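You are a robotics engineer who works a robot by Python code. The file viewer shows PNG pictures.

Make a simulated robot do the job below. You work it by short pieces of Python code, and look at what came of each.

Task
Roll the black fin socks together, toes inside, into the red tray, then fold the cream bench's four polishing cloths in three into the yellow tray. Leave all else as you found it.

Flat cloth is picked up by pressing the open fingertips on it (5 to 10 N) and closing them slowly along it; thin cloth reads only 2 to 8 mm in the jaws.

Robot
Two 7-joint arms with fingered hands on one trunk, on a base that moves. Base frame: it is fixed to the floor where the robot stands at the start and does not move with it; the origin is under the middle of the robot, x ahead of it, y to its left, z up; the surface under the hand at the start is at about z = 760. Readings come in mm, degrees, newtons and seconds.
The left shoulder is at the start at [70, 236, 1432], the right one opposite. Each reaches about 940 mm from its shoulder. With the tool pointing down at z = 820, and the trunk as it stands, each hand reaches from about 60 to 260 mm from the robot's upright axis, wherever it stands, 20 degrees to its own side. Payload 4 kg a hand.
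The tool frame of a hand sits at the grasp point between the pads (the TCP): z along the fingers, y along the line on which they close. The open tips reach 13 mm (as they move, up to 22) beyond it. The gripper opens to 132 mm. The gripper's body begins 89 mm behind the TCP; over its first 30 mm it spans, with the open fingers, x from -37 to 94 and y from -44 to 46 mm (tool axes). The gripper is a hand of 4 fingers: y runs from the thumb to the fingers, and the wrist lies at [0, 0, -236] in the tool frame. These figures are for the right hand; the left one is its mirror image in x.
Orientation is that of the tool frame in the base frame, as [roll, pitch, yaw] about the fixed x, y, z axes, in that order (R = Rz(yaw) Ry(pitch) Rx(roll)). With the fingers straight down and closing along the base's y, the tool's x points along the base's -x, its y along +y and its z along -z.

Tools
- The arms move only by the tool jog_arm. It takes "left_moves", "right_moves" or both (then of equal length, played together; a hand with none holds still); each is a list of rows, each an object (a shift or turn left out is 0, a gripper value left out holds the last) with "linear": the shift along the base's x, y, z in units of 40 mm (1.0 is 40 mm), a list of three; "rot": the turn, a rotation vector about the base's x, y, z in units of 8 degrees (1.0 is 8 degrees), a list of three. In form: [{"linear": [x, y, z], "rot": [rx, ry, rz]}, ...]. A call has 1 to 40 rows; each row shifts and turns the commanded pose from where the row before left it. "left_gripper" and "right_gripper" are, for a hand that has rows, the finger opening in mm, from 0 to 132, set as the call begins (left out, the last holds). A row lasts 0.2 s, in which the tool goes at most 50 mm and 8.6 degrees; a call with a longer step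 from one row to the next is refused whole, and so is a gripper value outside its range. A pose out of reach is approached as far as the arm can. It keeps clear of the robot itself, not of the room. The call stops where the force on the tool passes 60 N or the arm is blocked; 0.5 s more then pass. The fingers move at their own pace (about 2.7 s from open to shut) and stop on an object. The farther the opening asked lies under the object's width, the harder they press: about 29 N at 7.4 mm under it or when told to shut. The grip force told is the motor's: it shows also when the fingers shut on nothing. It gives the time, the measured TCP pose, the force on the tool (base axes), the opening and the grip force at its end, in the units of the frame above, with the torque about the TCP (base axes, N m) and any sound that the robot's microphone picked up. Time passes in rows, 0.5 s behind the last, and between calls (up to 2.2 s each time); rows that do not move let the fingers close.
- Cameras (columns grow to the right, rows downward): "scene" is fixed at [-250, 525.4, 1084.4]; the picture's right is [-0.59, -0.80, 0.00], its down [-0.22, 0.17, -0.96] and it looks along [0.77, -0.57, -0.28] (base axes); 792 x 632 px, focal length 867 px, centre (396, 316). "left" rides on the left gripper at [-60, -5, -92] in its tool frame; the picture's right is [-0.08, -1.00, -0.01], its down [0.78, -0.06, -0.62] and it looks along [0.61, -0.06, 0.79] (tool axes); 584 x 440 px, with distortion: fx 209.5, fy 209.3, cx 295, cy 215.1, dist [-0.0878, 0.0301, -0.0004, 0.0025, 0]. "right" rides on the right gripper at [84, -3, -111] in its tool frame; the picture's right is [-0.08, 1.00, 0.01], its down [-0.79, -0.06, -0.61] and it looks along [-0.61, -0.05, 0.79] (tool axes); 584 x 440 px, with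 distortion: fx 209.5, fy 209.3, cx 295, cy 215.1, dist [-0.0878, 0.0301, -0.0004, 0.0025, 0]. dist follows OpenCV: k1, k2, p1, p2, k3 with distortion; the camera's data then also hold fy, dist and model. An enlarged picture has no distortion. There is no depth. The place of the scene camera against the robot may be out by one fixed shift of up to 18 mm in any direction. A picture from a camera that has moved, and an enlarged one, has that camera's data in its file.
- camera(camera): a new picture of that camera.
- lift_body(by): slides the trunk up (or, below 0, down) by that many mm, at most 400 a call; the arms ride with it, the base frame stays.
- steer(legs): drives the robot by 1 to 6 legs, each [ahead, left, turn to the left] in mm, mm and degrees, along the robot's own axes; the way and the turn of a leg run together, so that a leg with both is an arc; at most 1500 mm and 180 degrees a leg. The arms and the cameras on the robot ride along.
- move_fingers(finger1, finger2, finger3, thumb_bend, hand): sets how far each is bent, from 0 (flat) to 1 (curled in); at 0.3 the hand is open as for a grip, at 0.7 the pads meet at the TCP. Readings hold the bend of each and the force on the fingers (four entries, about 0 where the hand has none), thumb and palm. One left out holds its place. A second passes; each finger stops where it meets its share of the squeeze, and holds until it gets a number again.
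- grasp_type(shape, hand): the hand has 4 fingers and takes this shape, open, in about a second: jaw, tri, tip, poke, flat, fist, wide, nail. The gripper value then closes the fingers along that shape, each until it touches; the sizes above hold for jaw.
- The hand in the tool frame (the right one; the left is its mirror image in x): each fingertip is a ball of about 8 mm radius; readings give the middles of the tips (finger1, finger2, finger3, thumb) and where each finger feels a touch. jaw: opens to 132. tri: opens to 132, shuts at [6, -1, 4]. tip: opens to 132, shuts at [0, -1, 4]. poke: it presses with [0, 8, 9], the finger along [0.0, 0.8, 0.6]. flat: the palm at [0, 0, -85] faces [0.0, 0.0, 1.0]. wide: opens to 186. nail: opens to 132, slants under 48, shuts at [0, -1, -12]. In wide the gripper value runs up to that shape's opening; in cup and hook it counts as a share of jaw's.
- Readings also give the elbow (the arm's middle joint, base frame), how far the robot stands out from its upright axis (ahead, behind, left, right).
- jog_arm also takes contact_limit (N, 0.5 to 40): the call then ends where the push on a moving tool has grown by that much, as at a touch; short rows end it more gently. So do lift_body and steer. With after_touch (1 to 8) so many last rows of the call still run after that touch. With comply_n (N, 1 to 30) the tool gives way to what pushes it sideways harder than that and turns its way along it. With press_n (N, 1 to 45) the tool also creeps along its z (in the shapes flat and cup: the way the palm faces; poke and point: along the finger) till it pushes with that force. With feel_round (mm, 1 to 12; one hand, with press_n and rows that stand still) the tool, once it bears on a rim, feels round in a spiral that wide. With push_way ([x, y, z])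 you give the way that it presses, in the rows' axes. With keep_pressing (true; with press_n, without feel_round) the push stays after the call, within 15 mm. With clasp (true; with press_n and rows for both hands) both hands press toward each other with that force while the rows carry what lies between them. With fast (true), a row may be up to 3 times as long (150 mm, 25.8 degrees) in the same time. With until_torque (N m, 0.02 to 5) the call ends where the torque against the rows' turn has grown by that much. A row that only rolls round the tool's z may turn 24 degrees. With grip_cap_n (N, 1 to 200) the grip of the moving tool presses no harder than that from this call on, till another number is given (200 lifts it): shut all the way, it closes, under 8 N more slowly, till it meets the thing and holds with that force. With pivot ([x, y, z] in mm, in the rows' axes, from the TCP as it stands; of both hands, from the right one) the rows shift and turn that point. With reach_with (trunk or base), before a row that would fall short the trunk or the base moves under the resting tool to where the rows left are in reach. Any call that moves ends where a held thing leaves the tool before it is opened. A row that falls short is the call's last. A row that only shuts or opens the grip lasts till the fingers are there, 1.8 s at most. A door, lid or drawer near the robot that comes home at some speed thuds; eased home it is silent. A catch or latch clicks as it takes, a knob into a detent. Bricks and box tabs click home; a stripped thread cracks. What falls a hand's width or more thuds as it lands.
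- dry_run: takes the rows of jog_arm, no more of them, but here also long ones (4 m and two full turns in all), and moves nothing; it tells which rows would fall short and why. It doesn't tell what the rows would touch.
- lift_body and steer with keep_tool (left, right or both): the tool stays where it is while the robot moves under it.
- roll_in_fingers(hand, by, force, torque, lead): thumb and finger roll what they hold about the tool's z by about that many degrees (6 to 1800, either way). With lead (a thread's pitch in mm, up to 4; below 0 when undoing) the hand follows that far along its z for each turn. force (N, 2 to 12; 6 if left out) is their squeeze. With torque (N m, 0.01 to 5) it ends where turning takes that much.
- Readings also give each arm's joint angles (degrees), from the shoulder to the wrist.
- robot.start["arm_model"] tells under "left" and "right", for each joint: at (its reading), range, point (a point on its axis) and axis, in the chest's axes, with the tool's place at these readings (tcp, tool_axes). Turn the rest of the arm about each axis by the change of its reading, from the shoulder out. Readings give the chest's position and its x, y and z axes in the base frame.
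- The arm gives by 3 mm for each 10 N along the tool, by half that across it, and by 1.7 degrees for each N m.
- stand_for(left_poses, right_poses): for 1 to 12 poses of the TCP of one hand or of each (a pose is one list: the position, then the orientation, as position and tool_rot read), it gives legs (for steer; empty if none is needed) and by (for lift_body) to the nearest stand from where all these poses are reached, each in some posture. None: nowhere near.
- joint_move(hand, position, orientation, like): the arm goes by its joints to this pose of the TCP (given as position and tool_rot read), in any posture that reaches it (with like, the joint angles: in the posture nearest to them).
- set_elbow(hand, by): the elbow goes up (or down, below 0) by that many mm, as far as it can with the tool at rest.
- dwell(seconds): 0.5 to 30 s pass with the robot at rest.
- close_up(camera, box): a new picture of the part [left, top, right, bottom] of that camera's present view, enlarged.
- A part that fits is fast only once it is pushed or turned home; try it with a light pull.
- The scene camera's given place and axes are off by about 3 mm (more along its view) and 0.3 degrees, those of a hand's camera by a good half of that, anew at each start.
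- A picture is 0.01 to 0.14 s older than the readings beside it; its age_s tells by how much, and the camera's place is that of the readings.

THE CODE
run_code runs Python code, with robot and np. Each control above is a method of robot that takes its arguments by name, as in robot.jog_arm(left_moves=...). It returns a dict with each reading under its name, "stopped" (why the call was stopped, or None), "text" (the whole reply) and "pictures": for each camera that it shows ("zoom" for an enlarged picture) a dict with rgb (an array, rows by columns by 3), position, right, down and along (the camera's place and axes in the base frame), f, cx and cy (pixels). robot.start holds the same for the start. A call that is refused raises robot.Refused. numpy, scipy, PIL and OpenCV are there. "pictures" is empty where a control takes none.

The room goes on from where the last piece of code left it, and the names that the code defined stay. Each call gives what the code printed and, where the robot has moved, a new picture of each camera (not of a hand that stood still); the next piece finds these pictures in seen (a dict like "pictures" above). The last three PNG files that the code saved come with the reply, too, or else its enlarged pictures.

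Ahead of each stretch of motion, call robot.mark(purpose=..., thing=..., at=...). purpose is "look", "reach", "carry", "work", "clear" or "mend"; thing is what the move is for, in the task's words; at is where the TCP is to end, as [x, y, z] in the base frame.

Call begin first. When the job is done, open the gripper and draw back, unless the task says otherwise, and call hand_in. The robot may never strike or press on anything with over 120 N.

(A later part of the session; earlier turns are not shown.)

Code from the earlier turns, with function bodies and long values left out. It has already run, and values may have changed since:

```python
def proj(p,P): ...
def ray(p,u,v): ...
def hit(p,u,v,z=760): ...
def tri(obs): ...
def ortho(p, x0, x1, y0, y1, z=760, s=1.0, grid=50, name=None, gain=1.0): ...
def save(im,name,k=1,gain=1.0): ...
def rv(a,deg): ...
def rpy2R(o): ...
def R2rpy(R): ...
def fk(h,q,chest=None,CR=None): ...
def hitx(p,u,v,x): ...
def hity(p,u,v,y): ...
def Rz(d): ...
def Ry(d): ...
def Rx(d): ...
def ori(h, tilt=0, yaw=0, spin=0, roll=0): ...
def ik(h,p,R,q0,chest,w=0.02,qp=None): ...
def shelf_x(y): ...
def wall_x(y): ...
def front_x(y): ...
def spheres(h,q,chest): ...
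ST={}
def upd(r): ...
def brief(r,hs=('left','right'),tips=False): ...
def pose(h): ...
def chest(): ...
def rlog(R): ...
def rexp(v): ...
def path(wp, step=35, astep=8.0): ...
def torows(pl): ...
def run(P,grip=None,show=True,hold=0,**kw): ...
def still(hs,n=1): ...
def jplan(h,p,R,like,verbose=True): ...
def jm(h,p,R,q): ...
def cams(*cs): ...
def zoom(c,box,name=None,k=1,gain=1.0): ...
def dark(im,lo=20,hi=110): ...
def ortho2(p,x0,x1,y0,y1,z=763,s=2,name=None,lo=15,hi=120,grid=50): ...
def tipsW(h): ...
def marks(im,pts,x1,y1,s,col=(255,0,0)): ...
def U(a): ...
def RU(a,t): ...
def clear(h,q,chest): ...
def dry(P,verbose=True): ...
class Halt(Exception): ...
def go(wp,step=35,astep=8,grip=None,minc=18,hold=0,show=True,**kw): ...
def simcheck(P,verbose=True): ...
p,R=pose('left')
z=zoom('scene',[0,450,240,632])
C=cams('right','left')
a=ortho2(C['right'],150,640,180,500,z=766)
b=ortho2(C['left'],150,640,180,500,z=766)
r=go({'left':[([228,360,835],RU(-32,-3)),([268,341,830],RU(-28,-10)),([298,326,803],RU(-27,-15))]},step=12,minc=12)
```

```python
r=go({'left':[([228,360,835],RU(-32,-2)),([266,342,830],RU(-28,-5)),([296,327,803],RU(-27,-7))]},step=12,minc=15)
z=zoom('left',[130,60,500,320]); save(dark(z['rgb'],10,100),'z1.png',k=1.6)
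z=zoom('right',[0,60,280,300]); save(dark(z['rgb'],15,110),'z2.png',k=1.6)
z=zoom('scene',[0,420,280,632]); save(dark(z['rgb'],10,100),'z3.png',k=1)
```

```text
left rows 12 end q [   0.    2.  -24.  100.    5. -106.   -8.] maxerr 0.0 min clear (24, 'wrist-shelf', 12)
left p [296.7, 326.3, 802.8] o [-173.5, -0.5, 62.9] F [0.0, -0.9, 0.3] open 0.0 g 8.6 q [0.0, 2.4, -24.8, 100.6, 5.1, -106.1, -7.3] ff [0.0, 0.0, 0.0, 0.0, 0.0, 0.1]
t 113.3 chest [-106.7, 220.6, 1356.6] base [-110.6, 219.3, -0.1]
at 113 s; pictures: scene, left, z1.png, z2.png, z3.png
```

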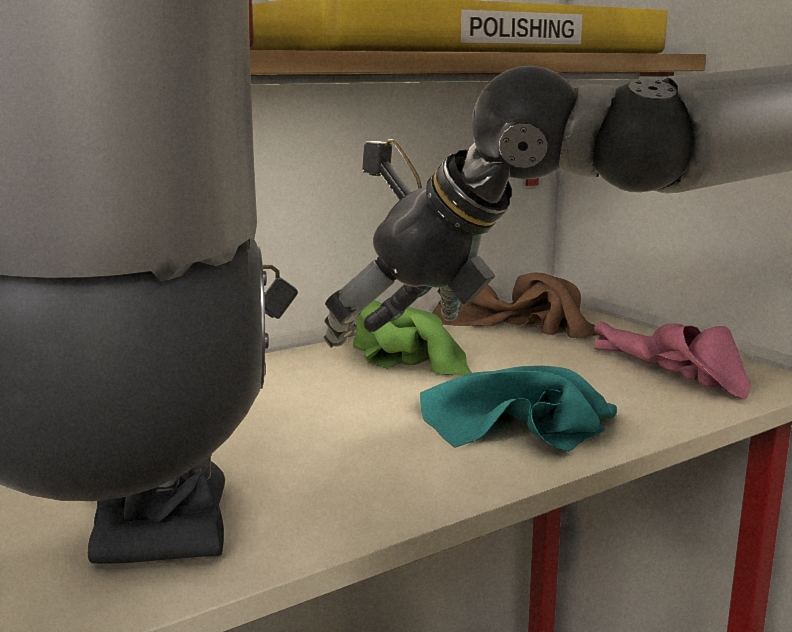

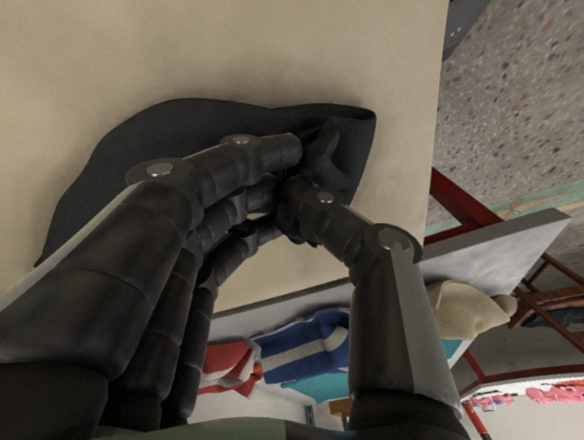

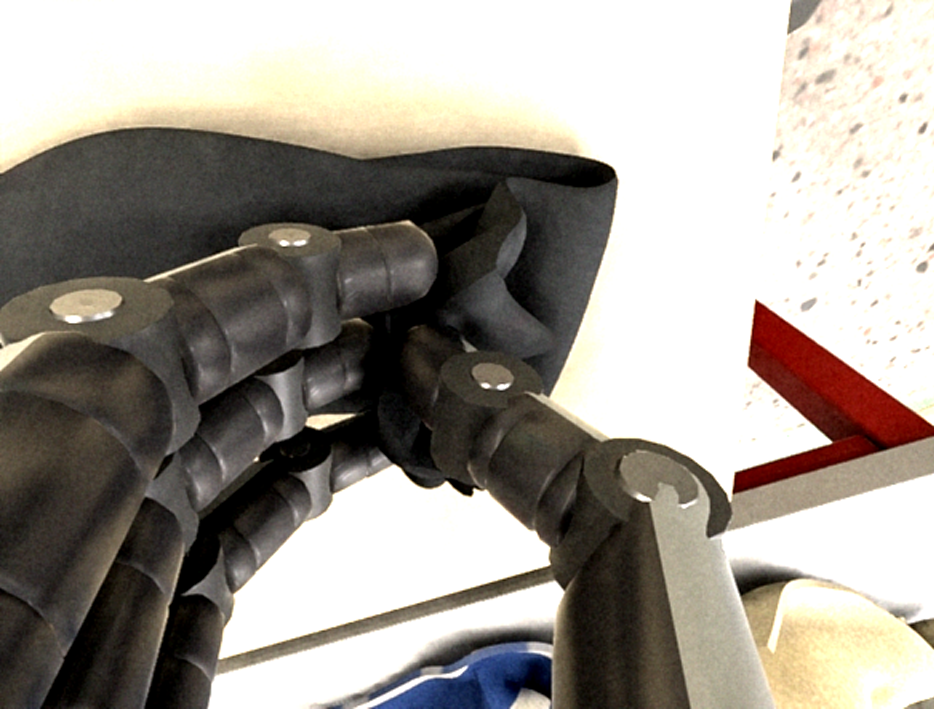

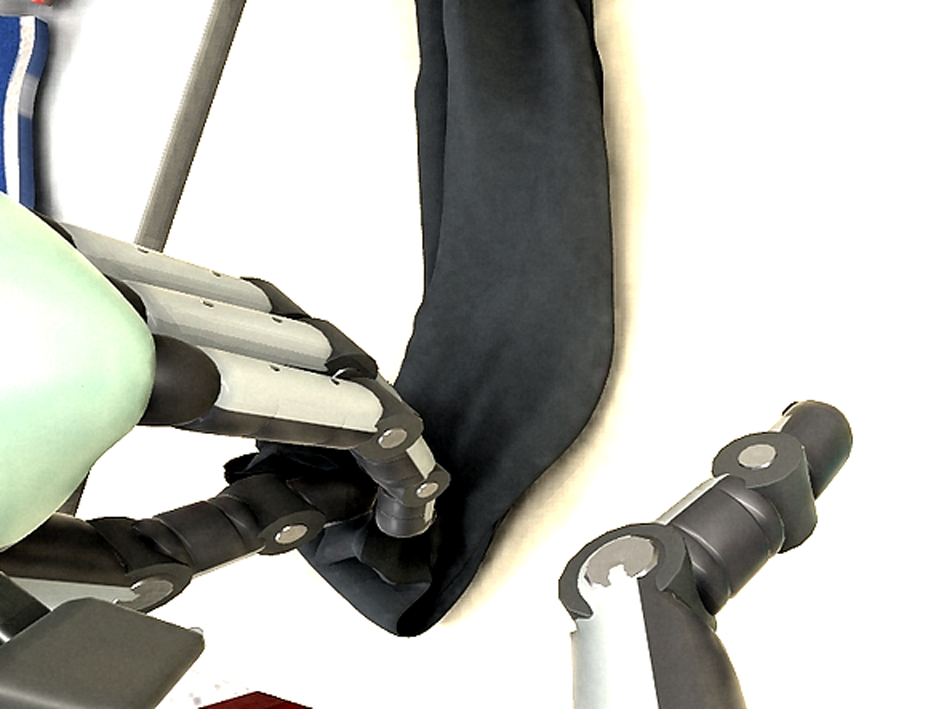

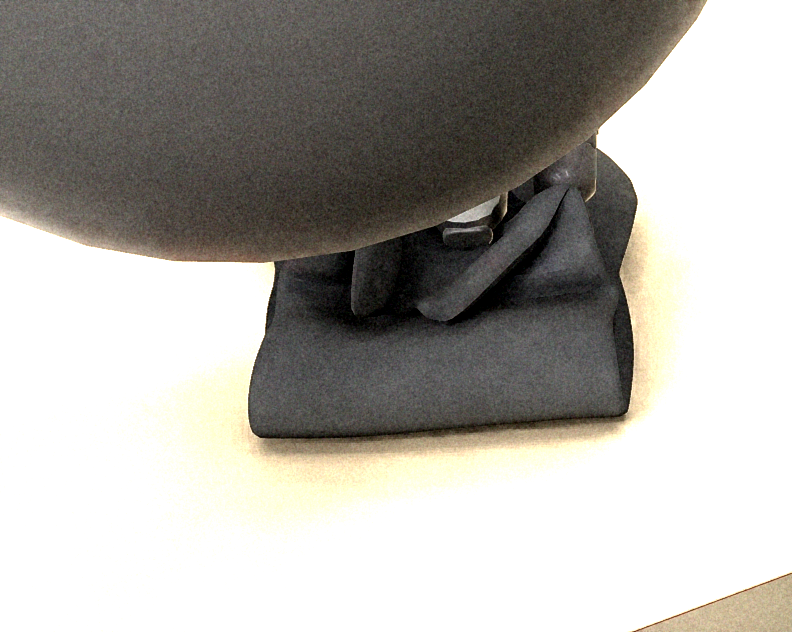

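```python
p,R=pose('left')
r=go({'left':[(p+U(-27)*32+[0,0,0],RU(-27,5)),(p+U(-27)*58+[0,0,4],RU(-27,14))]},step=7,astep=4,grip={'left':56},minc=15)
z=zoom('left',[130,60,500,320]); save(dark(z['rgb'],10,100),'z1.png',k=1.6)
z=zoom('right',[0,60,280,300]); save(dark(z['rgb'],15,110),'z2.png',k=1.6)
z=zoom('scene',[0,400,300,632]); save(dark(z['rgb'],10,100),'z3.png',k=1)
```

```text
left rows 9 end q [ -5.  -0. -20. 104.   4. -86. -11.] maxerr 0.0 min clear (27, 'wrist-shelf', 1)
left p [347.8, 299.8, 806.8] o [166.5, 0.2, 63.0] F [0.1, -0.6, 0.5] open 55.0 g 0.2 q [-5.2, -0.3, -20.4, 104.5, 4.5, -86.2, -11.4] ff [0.1, 0.1, 0.1, 0.0, 0.1, 0.0]
t 115.4 chest [-107.1, 220.6, 1356.6] base [-110.6, 219.3, -0.2]
at 115 s; pictures: scene, left, z1.png, z2.png, z3.png
```

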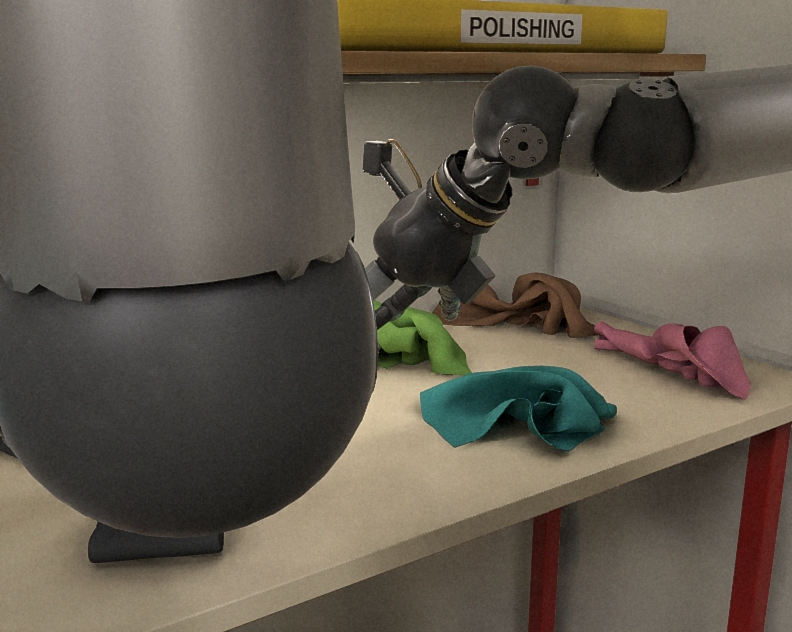

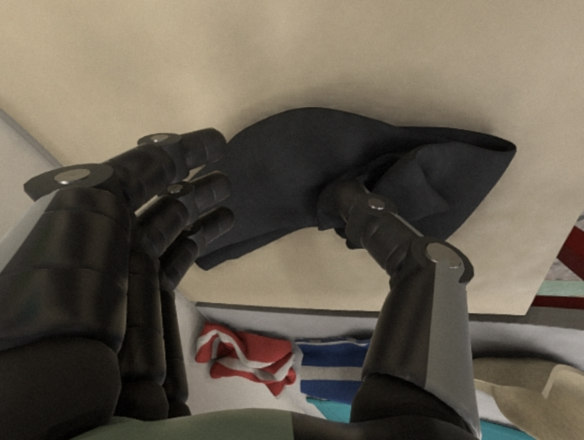

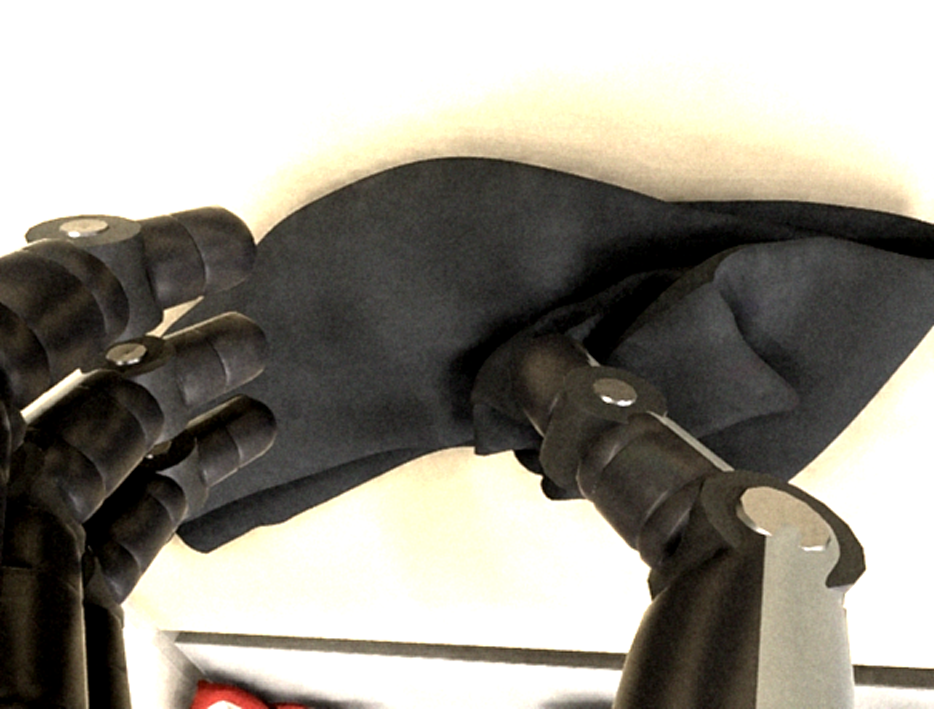

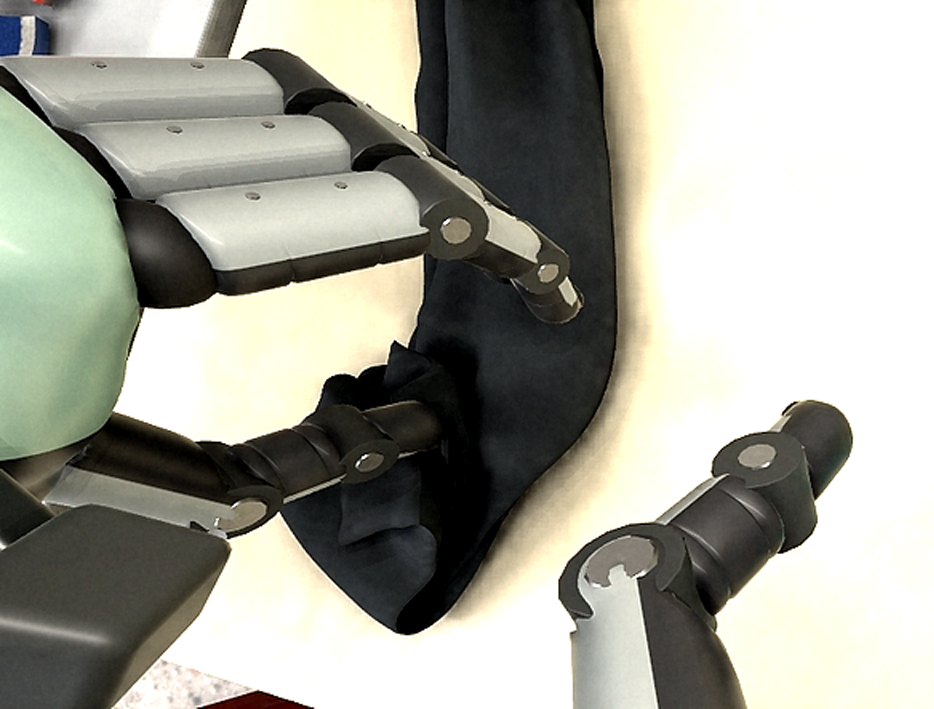

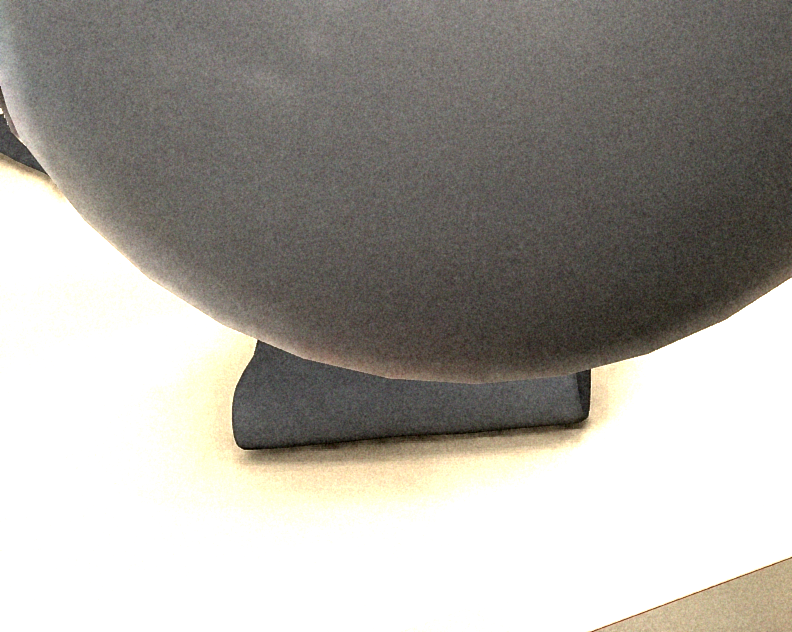

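```python
p,R=pose('left')
r=go({'left':[(p+[-2,1,20],RU(-27,15)),([285,333,838],RU(-27,8))]},step=[10,18],grip={'left':70},minc=15)
C=cams('right','left')
a=ortho2(C['right'],200,420,230,430,z=780,s=3); b=ortho2(C['left'],200,420,230,430,z=780,s=3)
save(np.hstack([a,b]),'a.png')
z=zoom('left',[180,80,440,280]); ZL=z; save(dark(z['rgb'],10,100),'z1.png',k=1.6)
z=zoom('right',[50,130,230,300]); ZR=z; save(dark(z['rgb'],15,110),'z2.png',k=1.6)
```

```text
left rows 7 end q [-11.   4. -21. 117.   5. -97. -11.] maxerr 0.0 min clear (45, 'wrist-shelf', 1)
left p [284.7, 333.8, 838.2] o [171.6, -0.1, 63.0] F [0.4, -0.9, 0.1] open 69.2 g 0.1 q [-11.7, 4.2, -20.7, 117.3, 4.6, -96.4, -10.4] ff [0.0, 0.0, 0.0, 0.0, 0.0, 0.1]
t 117.2 chest [-107.6, 221.0, 1356.7] base [-110.6, 219.3, -0.2]
at 117 s; pictures: scene, left, a.png, z1.png, z2.png
```

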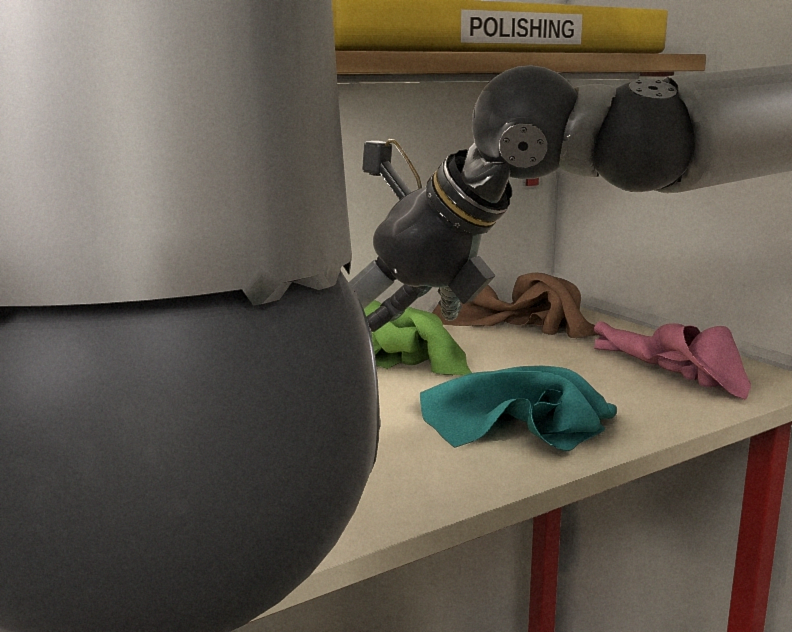

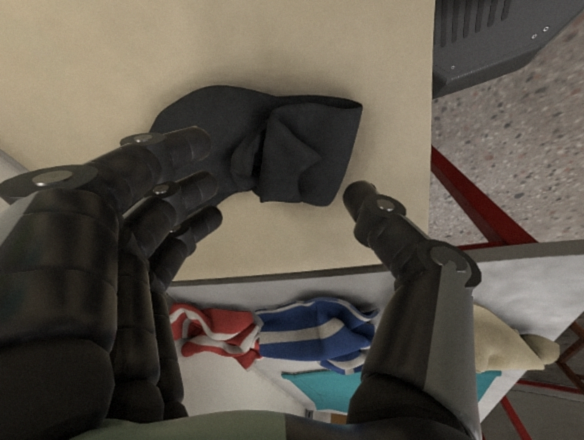

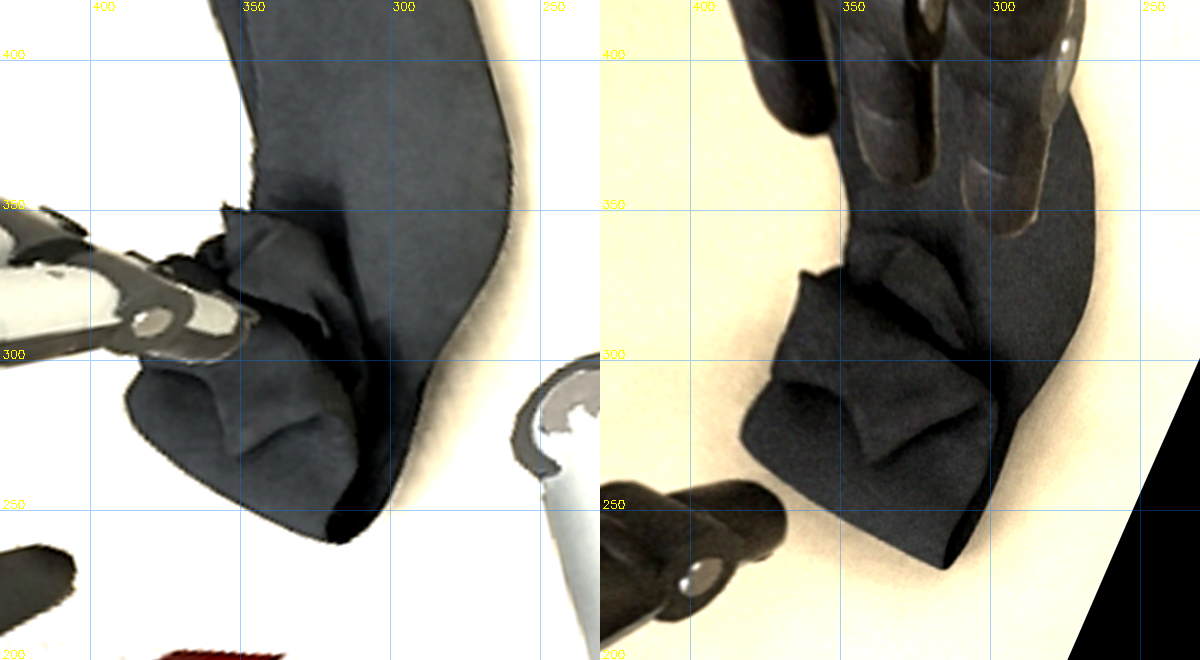

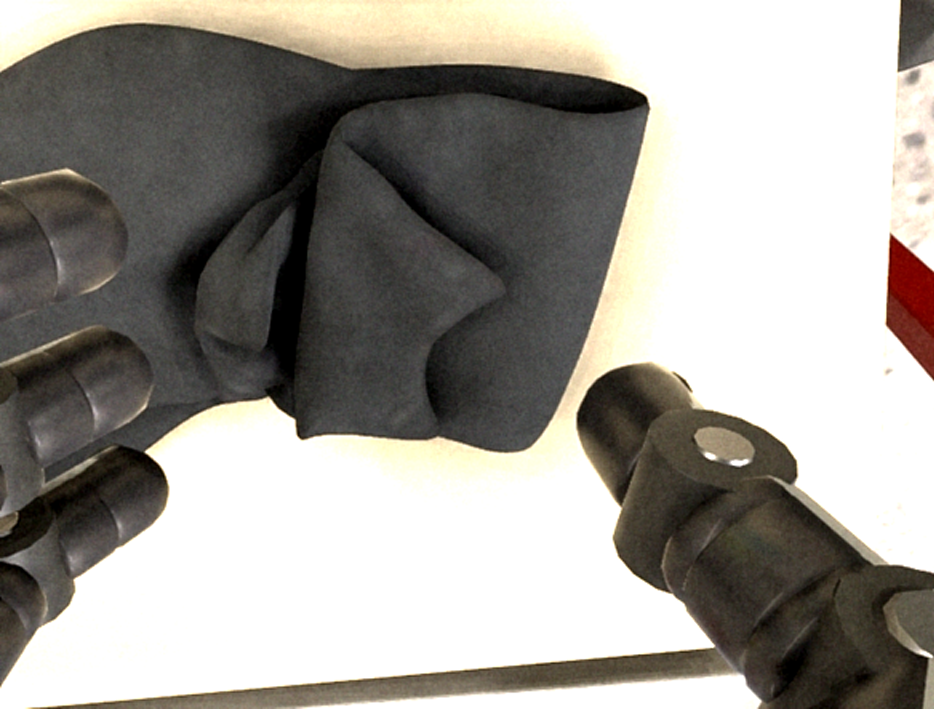

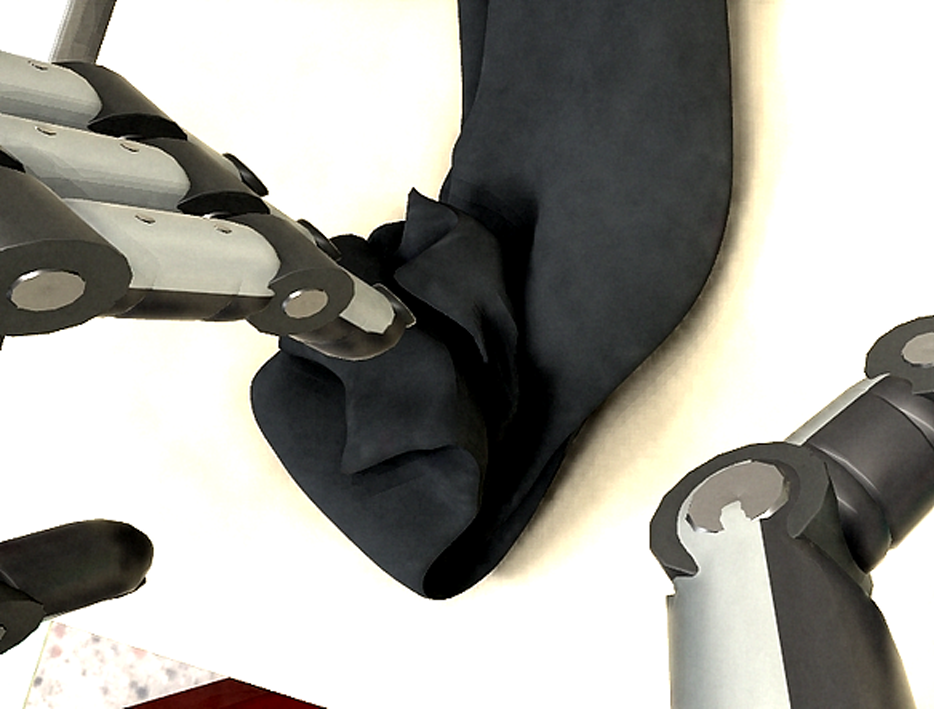

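```python
for n,a,b in [('tip',(505,290),(345,472)),('notch',(428,362),(345,385)),('fold right end',(649,103),(432,598)),('fold left end',(535,447),(252,385)),('crease right',(335,135),(478,455)),('A tip',(265,348),(395,273)),('heel',(140,25),(728,230))]:
    X,e=tri([(ZL,a[0]/1.6,a[1]/1.6),(ZR,b[0]/1.6,b[1]/1.6)]); print(n,X,np.round(e,1))
```

```text
tip [267.4 341.2 788.4] [3.5 3.5]
notch [290.3 354.4 782.2] [2.9 2.9]
fold right end [233.1 319.  775.5] [4.1 4.1]
fold left end [278.8 399.2 764.8] [5.9 5.9]
crease right [283.9 299.2 797.1] [1.2 1.2]
A tip [324.  337.  791.2] [4.8 4.8]
heel [350.4 271.5 739.2] [15.3 15.3]
at 117 s; pictures: none, as the robot has not moved
```

```python
def at_tip(h,i,pt,R,tip=None):
    f=np.array(ST[h+'_fingertips'][i] if tip is None else tip); return np.array(pt,float)-R@f
R=RU(-32,22)
r=go({'left':[(at_tip('left',3,[264,366,800],R),R),(at_tip('left',3,[268,364,780],R),R),(at_tip('left',3,[296,346,781],R),R)]},step=[14,8,7],minc=15)
print(tipsW('left'))
z=zoom('left',[180,60,520,320]); ZL=z; save(dark(z['rgb'],10,100),'z1.png',k=1.6)
z=zoom('right',[50,130,230,300]); ZR=z; save(dark(z['rgb'],15,110),'z2.png',k=1.6)
```

```text
left rows 10 end q [-16.  -8.  -7. 110.  -4. -76. -25.] maxerr 0.0 min clear (83, 'fore-scenecam', 1)
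left p [329.4, 325.2, 801.3] o [158.3, 0.0, 57.8] F [-0.1, -0.7, 0.5] open 69.4 g 0.0 q [-15.3, -5.1, -6.4, 110.5, -15.1, -76.0, -13.1] ff [0.1, 0.1, 0.0, 0.0, 0.0, 0.1]
t 120.2 chest [-107.3, 220.6, 1356.6] base [-110.6, 219.3, -0.2]
[[352.2 282.9 812.8]
 [364.7 302.7 811.7]
 [377.  322.7 812.8]
 [296.3 345.9 781.3]]
at 120 s; pictures: scene, left, z1.png, z2.png
```

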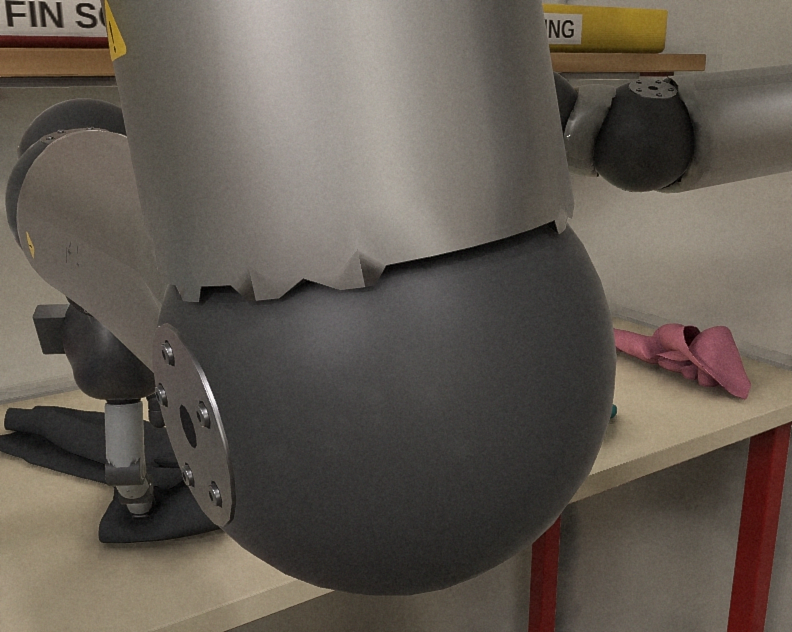

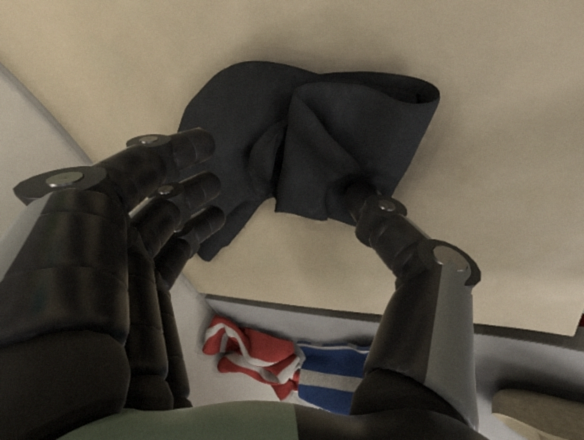

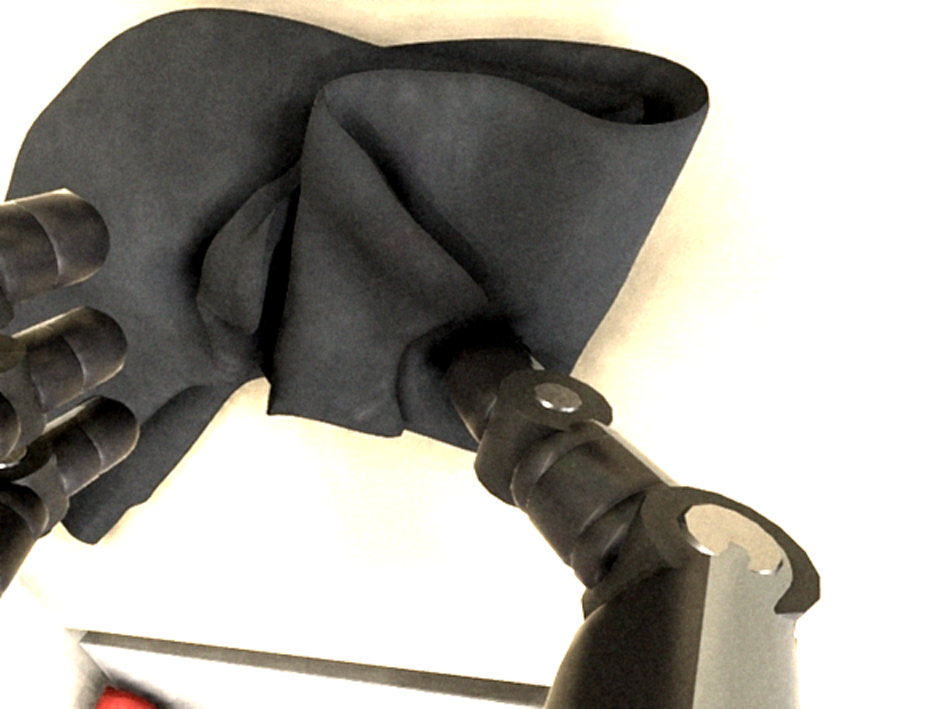

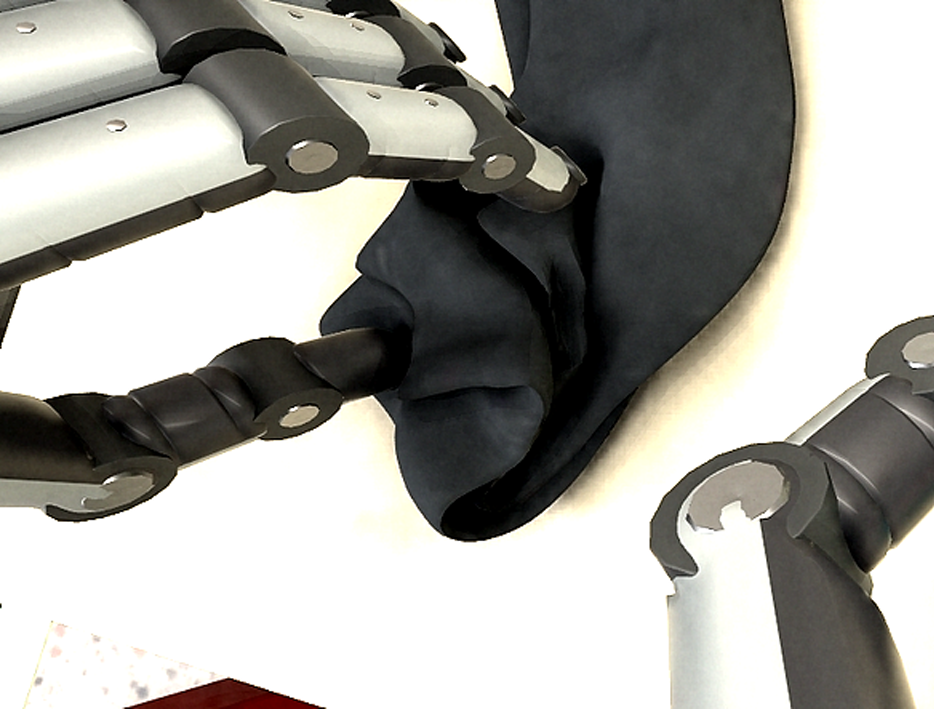

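```python
R=RU(-32,0)
th=tipsW('left')[3]
r=go({'left':[(at_tip('left',3,th+[0,0,-1],R),R)]},step=6,astep=5,minc=15)
print(tipsW('left'))
z=zoom('left',[180,60,520,320]); ZL=z; save(dark(z['rgb'],10,100),'z1.png',k=1.6)
z=zoom('right',[50,100,250,300]); ZR=z; save(dark(z['rgb'],15,110),'z2.png',k=1.6)
```

```text
left rows 5 end q [  0.  -1. -17.  96. -10. -97.  -5.] maxerr 0.0 min clear (26, 'wrist-shelf', 5)
left p [333.8, 322.7, 783.9] o [-179.9, 0.0, 58.2] F [0.5, -0.4, 0.2] open 69.4 g 0.0 q [0.3, -1.2, -17.1, 96.2, -8.9, -96.9, -5.8] ff [0.1, 0.0, 0.0, 0.0, 0.0, 0.0]
t 121.7 chest [-106.8, 220.5, 1356.5] base [-110.6, 219.3, -0.1]
[[357.9 279.9 779. ]
 [370.  300.  778. ]
 [382.5 319.8 779.1]
 [296.6 345.6 779.9]]
at 122 s; pictures: scene, left, z1.png, z2.png
```

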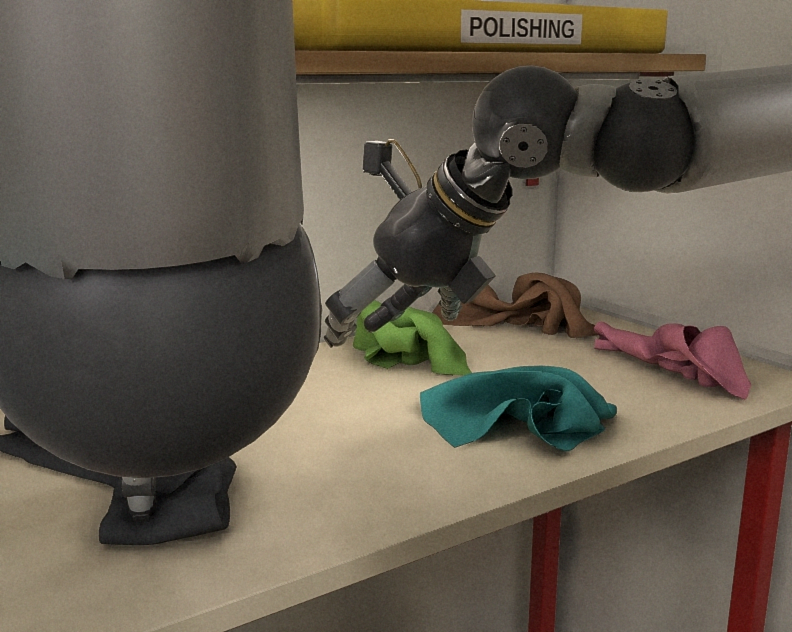

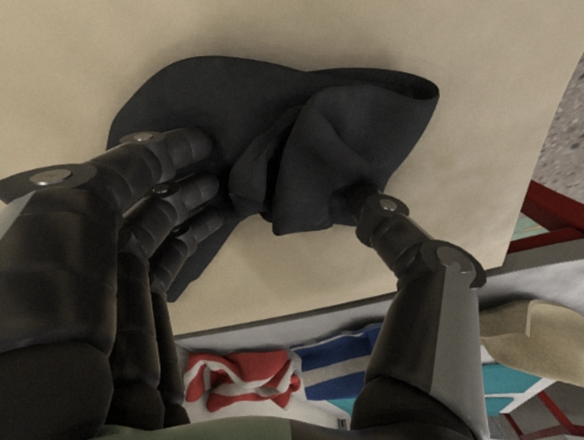

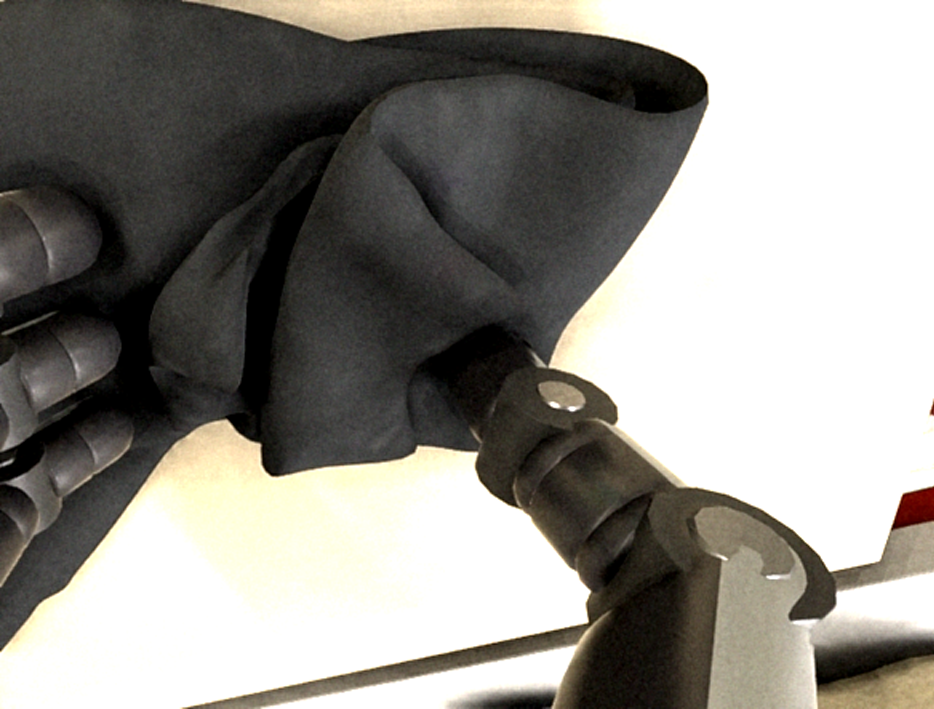

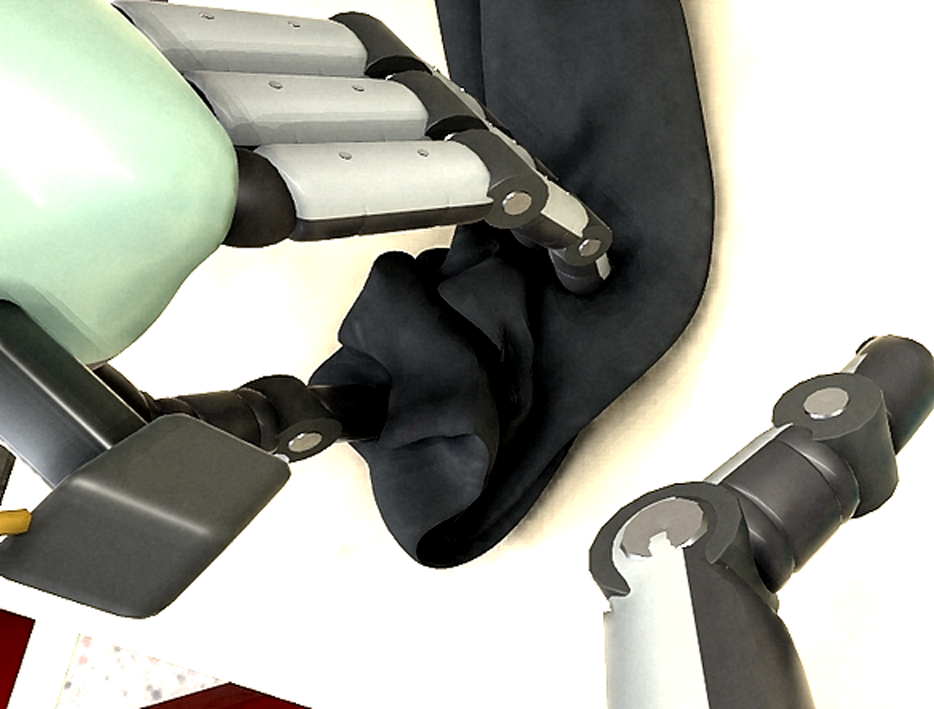

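```python
th=tipsW('left')[3]; u=U(-32)
R1=RU(-32,10); R2=RU(-32,18)
r=go({'left':[(at_tip('left',3,th+u*10+[0,0,9],R1),R1),(at_tip('left',3,th+u*26+[0,0,24],R2),R2)]},step=6,astep=4,minc=15)
print(tipsW('left'))
z=zoom('left',[180,60,520,320]); ZL=z; save(dark(z['rgb'],10,100),'z1.png',k=1.6)
z=zoom('right',[50,100,250,300]); ZR=z; save(dark(z['rgb'],15,110),'z2.png',k=1.6)
```

```text
left rows 9 end q [ -8.  -4. -11. 108. -12. -84. -11.] maxerr 0.0 min clear (28, 'wrist-shelf', 1)
left p [351.9, 309.9, 822.0] o [161.7, 0.2, 58.1] F [0.2, -0.3, 0.0] open 69.4 g 0.0 q [-8.7, -4.4, -10.7, 108.5, -11.7, -83.7, -11.0] ff [0.1, 0.0, 0.0, 0.0, 0.0, 0.1]
t 124.1 chest [-107.1, 220.5, 1356.4] base [-110.6, 219.3, -0.2]
[[375.4 267.4 831.1]
 [387.8 287.4 829.9]
 [400.  307.3 830.9]
 [317.7 331.  804.4]]
at 124 s; pictures: scene, left, z1.png, z2.png
```

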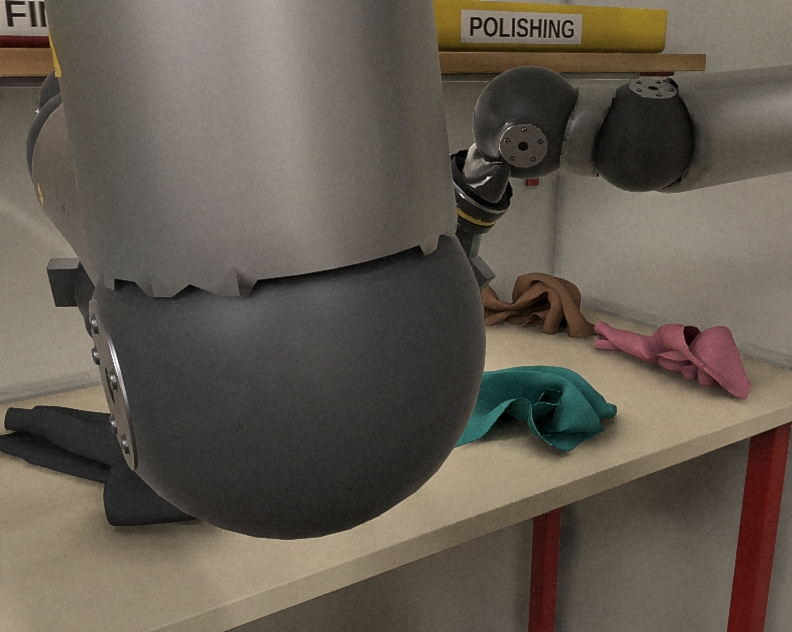

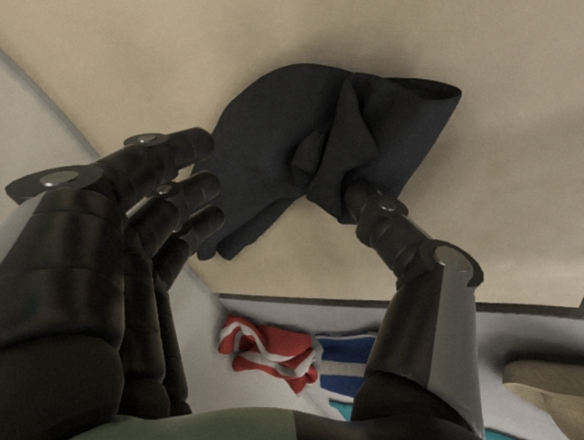

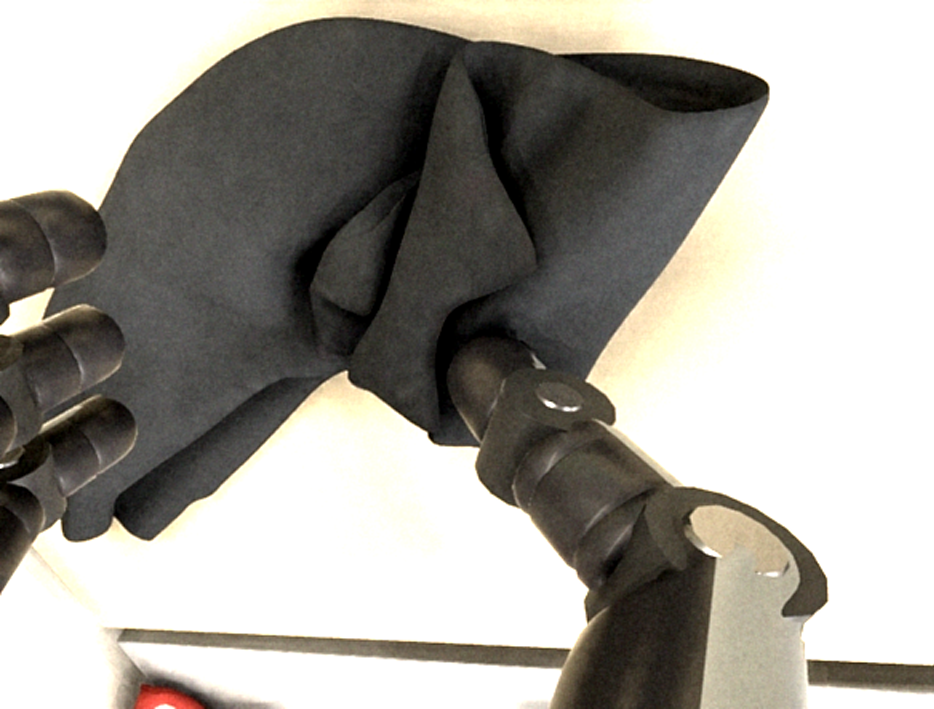

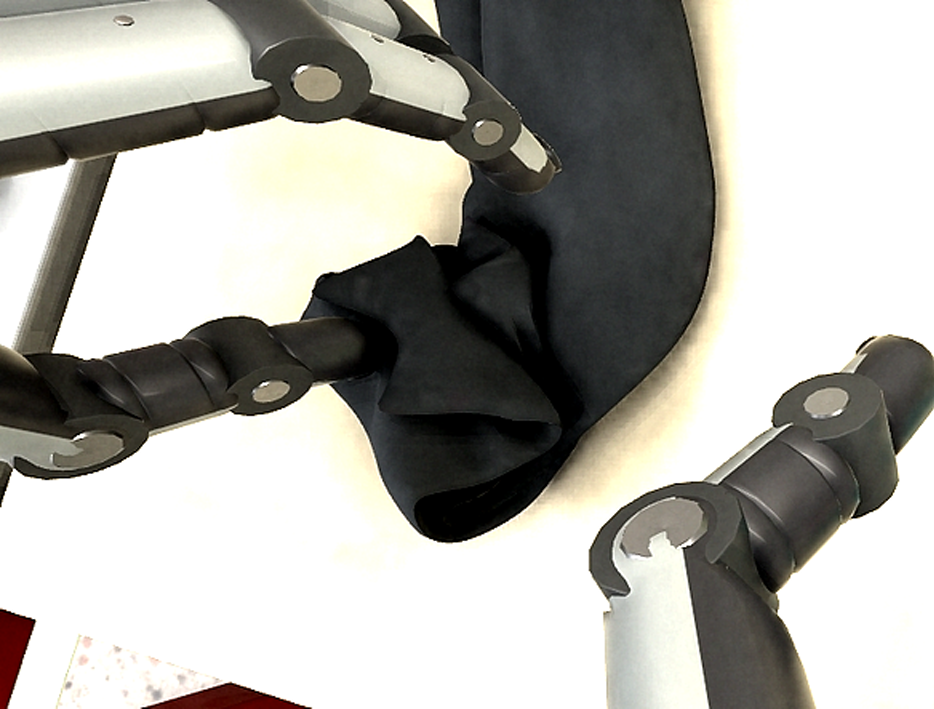

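```python
C=cams('right','left')
a=ortho2(C['right'],220,440,230,430,z=775,s=3); b=ortho2(C['left'],220,440,230,430,z=775,s=3)
save(np.hstack([a,b]),'a.png')
```

```text
at 124 s; pictures: a.png
```

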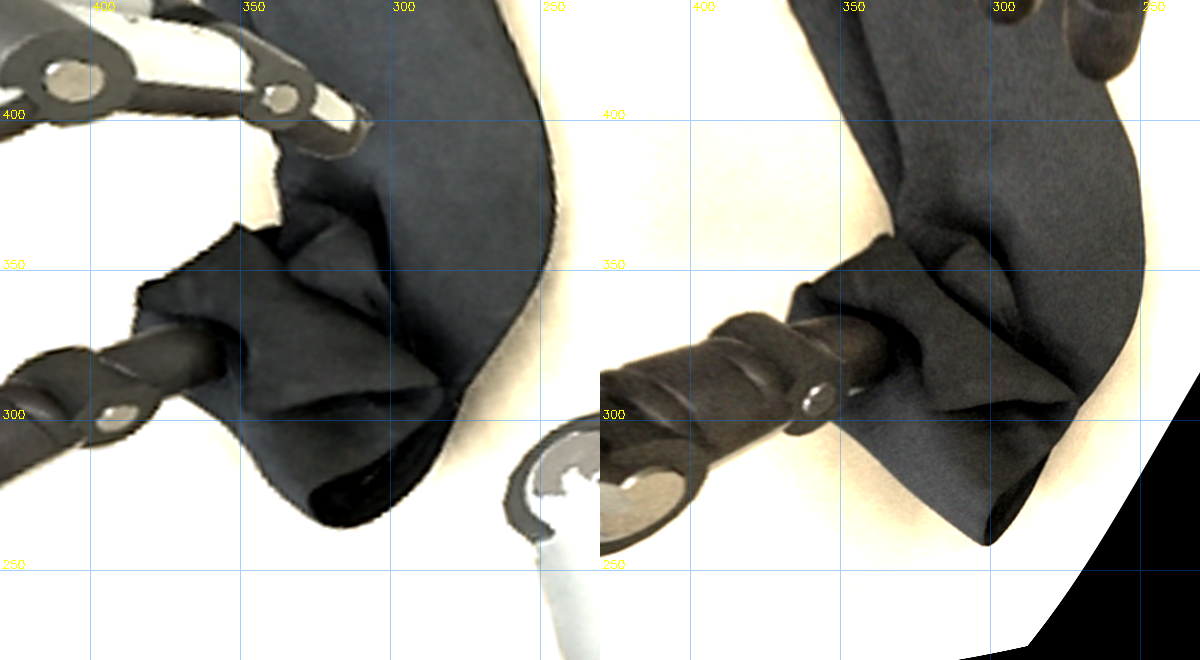

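```python
robot.mark(purpose='work',thing='tuck the toes into the roll',at=[301,328,782])
R=RU(-28,6)
r=go({'left':[([340,312,838],RU(-30,15)),([322,317,822],R),([322,317,783],R)]},step=[12,12,10],grip={'left':92},minc=15)
print(tipsW('left'))
z=zoom('left',[130,60,520,320]); save(dark(z['rgb'],10,100),'z1.png',k=1.4)
r=go({'left':[([301,328,784],RU(-28,4))]},step=3.6,grip={'left':30},minc=15)
print(tipsW('left'))
z=zoom('left',[130,60,520,320]); save(dark(z['rgb'],10,100),'z2.png',k=1.6)
z=zoom('right',[50,100,250,300]); save(dark(z['rgb'],15,110),'z3.png',k=1.6)
```

```text
left rows 9 end q [ -5.   0. -18. 101.  -8. -91.  -2.] maxerr 0.0 min clear (37, 'wrist-shelf', 5)
left p [322.9, 317.8, 783.4] o [174.0, -0.3, 62.0] F [0.8, -0.7, 0.9] open 90.4 g 0.1 q [-4.9, 0.8, -18.3, 101.7, -7.5, -90.8, -2.2] ff [0.0, 0.0, 0.0, 0.0, 0.0, 0.0]
t 126.4 chest [-106.8, 220.8, 1356.4] base [-110.6, 219.3, -0.2]
[[359.1 272.5 782.6]
 [370.9 292.2 782.7]
 [380.4 313.5 783.1]
 [274.6 343.3 773.8]]
left rows 7 end q [ -7.   1. -18. 104.  -8. -93.  -3.] maxerr 0.0 min clear (54, 'wrist-shelf', 1)
left p [300.7, 327.9, 783.9] o [175.8, 0.0, 62.0] F [0.5, -0.6, 0.5] open 31.7 g 1.3 q [-7.6, 1.2, -17.5, 104.5, -7.8, -92.6, -2.7] ff [0.0, 0.0, 0.0, 0.0, 0.0, 0.0]
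t 128.3 chest [-107.0, 220.8, 1356.4] base [-110.6, 219.3, -0.2]
[[310.1 296.8 780.5]
 [321.3 316.4 780.3]
 [332.1 338.  781. ]
 [278.6 339.3 777.7]]
at 129 s; pictures: scene, left, z1.png, z2.png, z3.png
```

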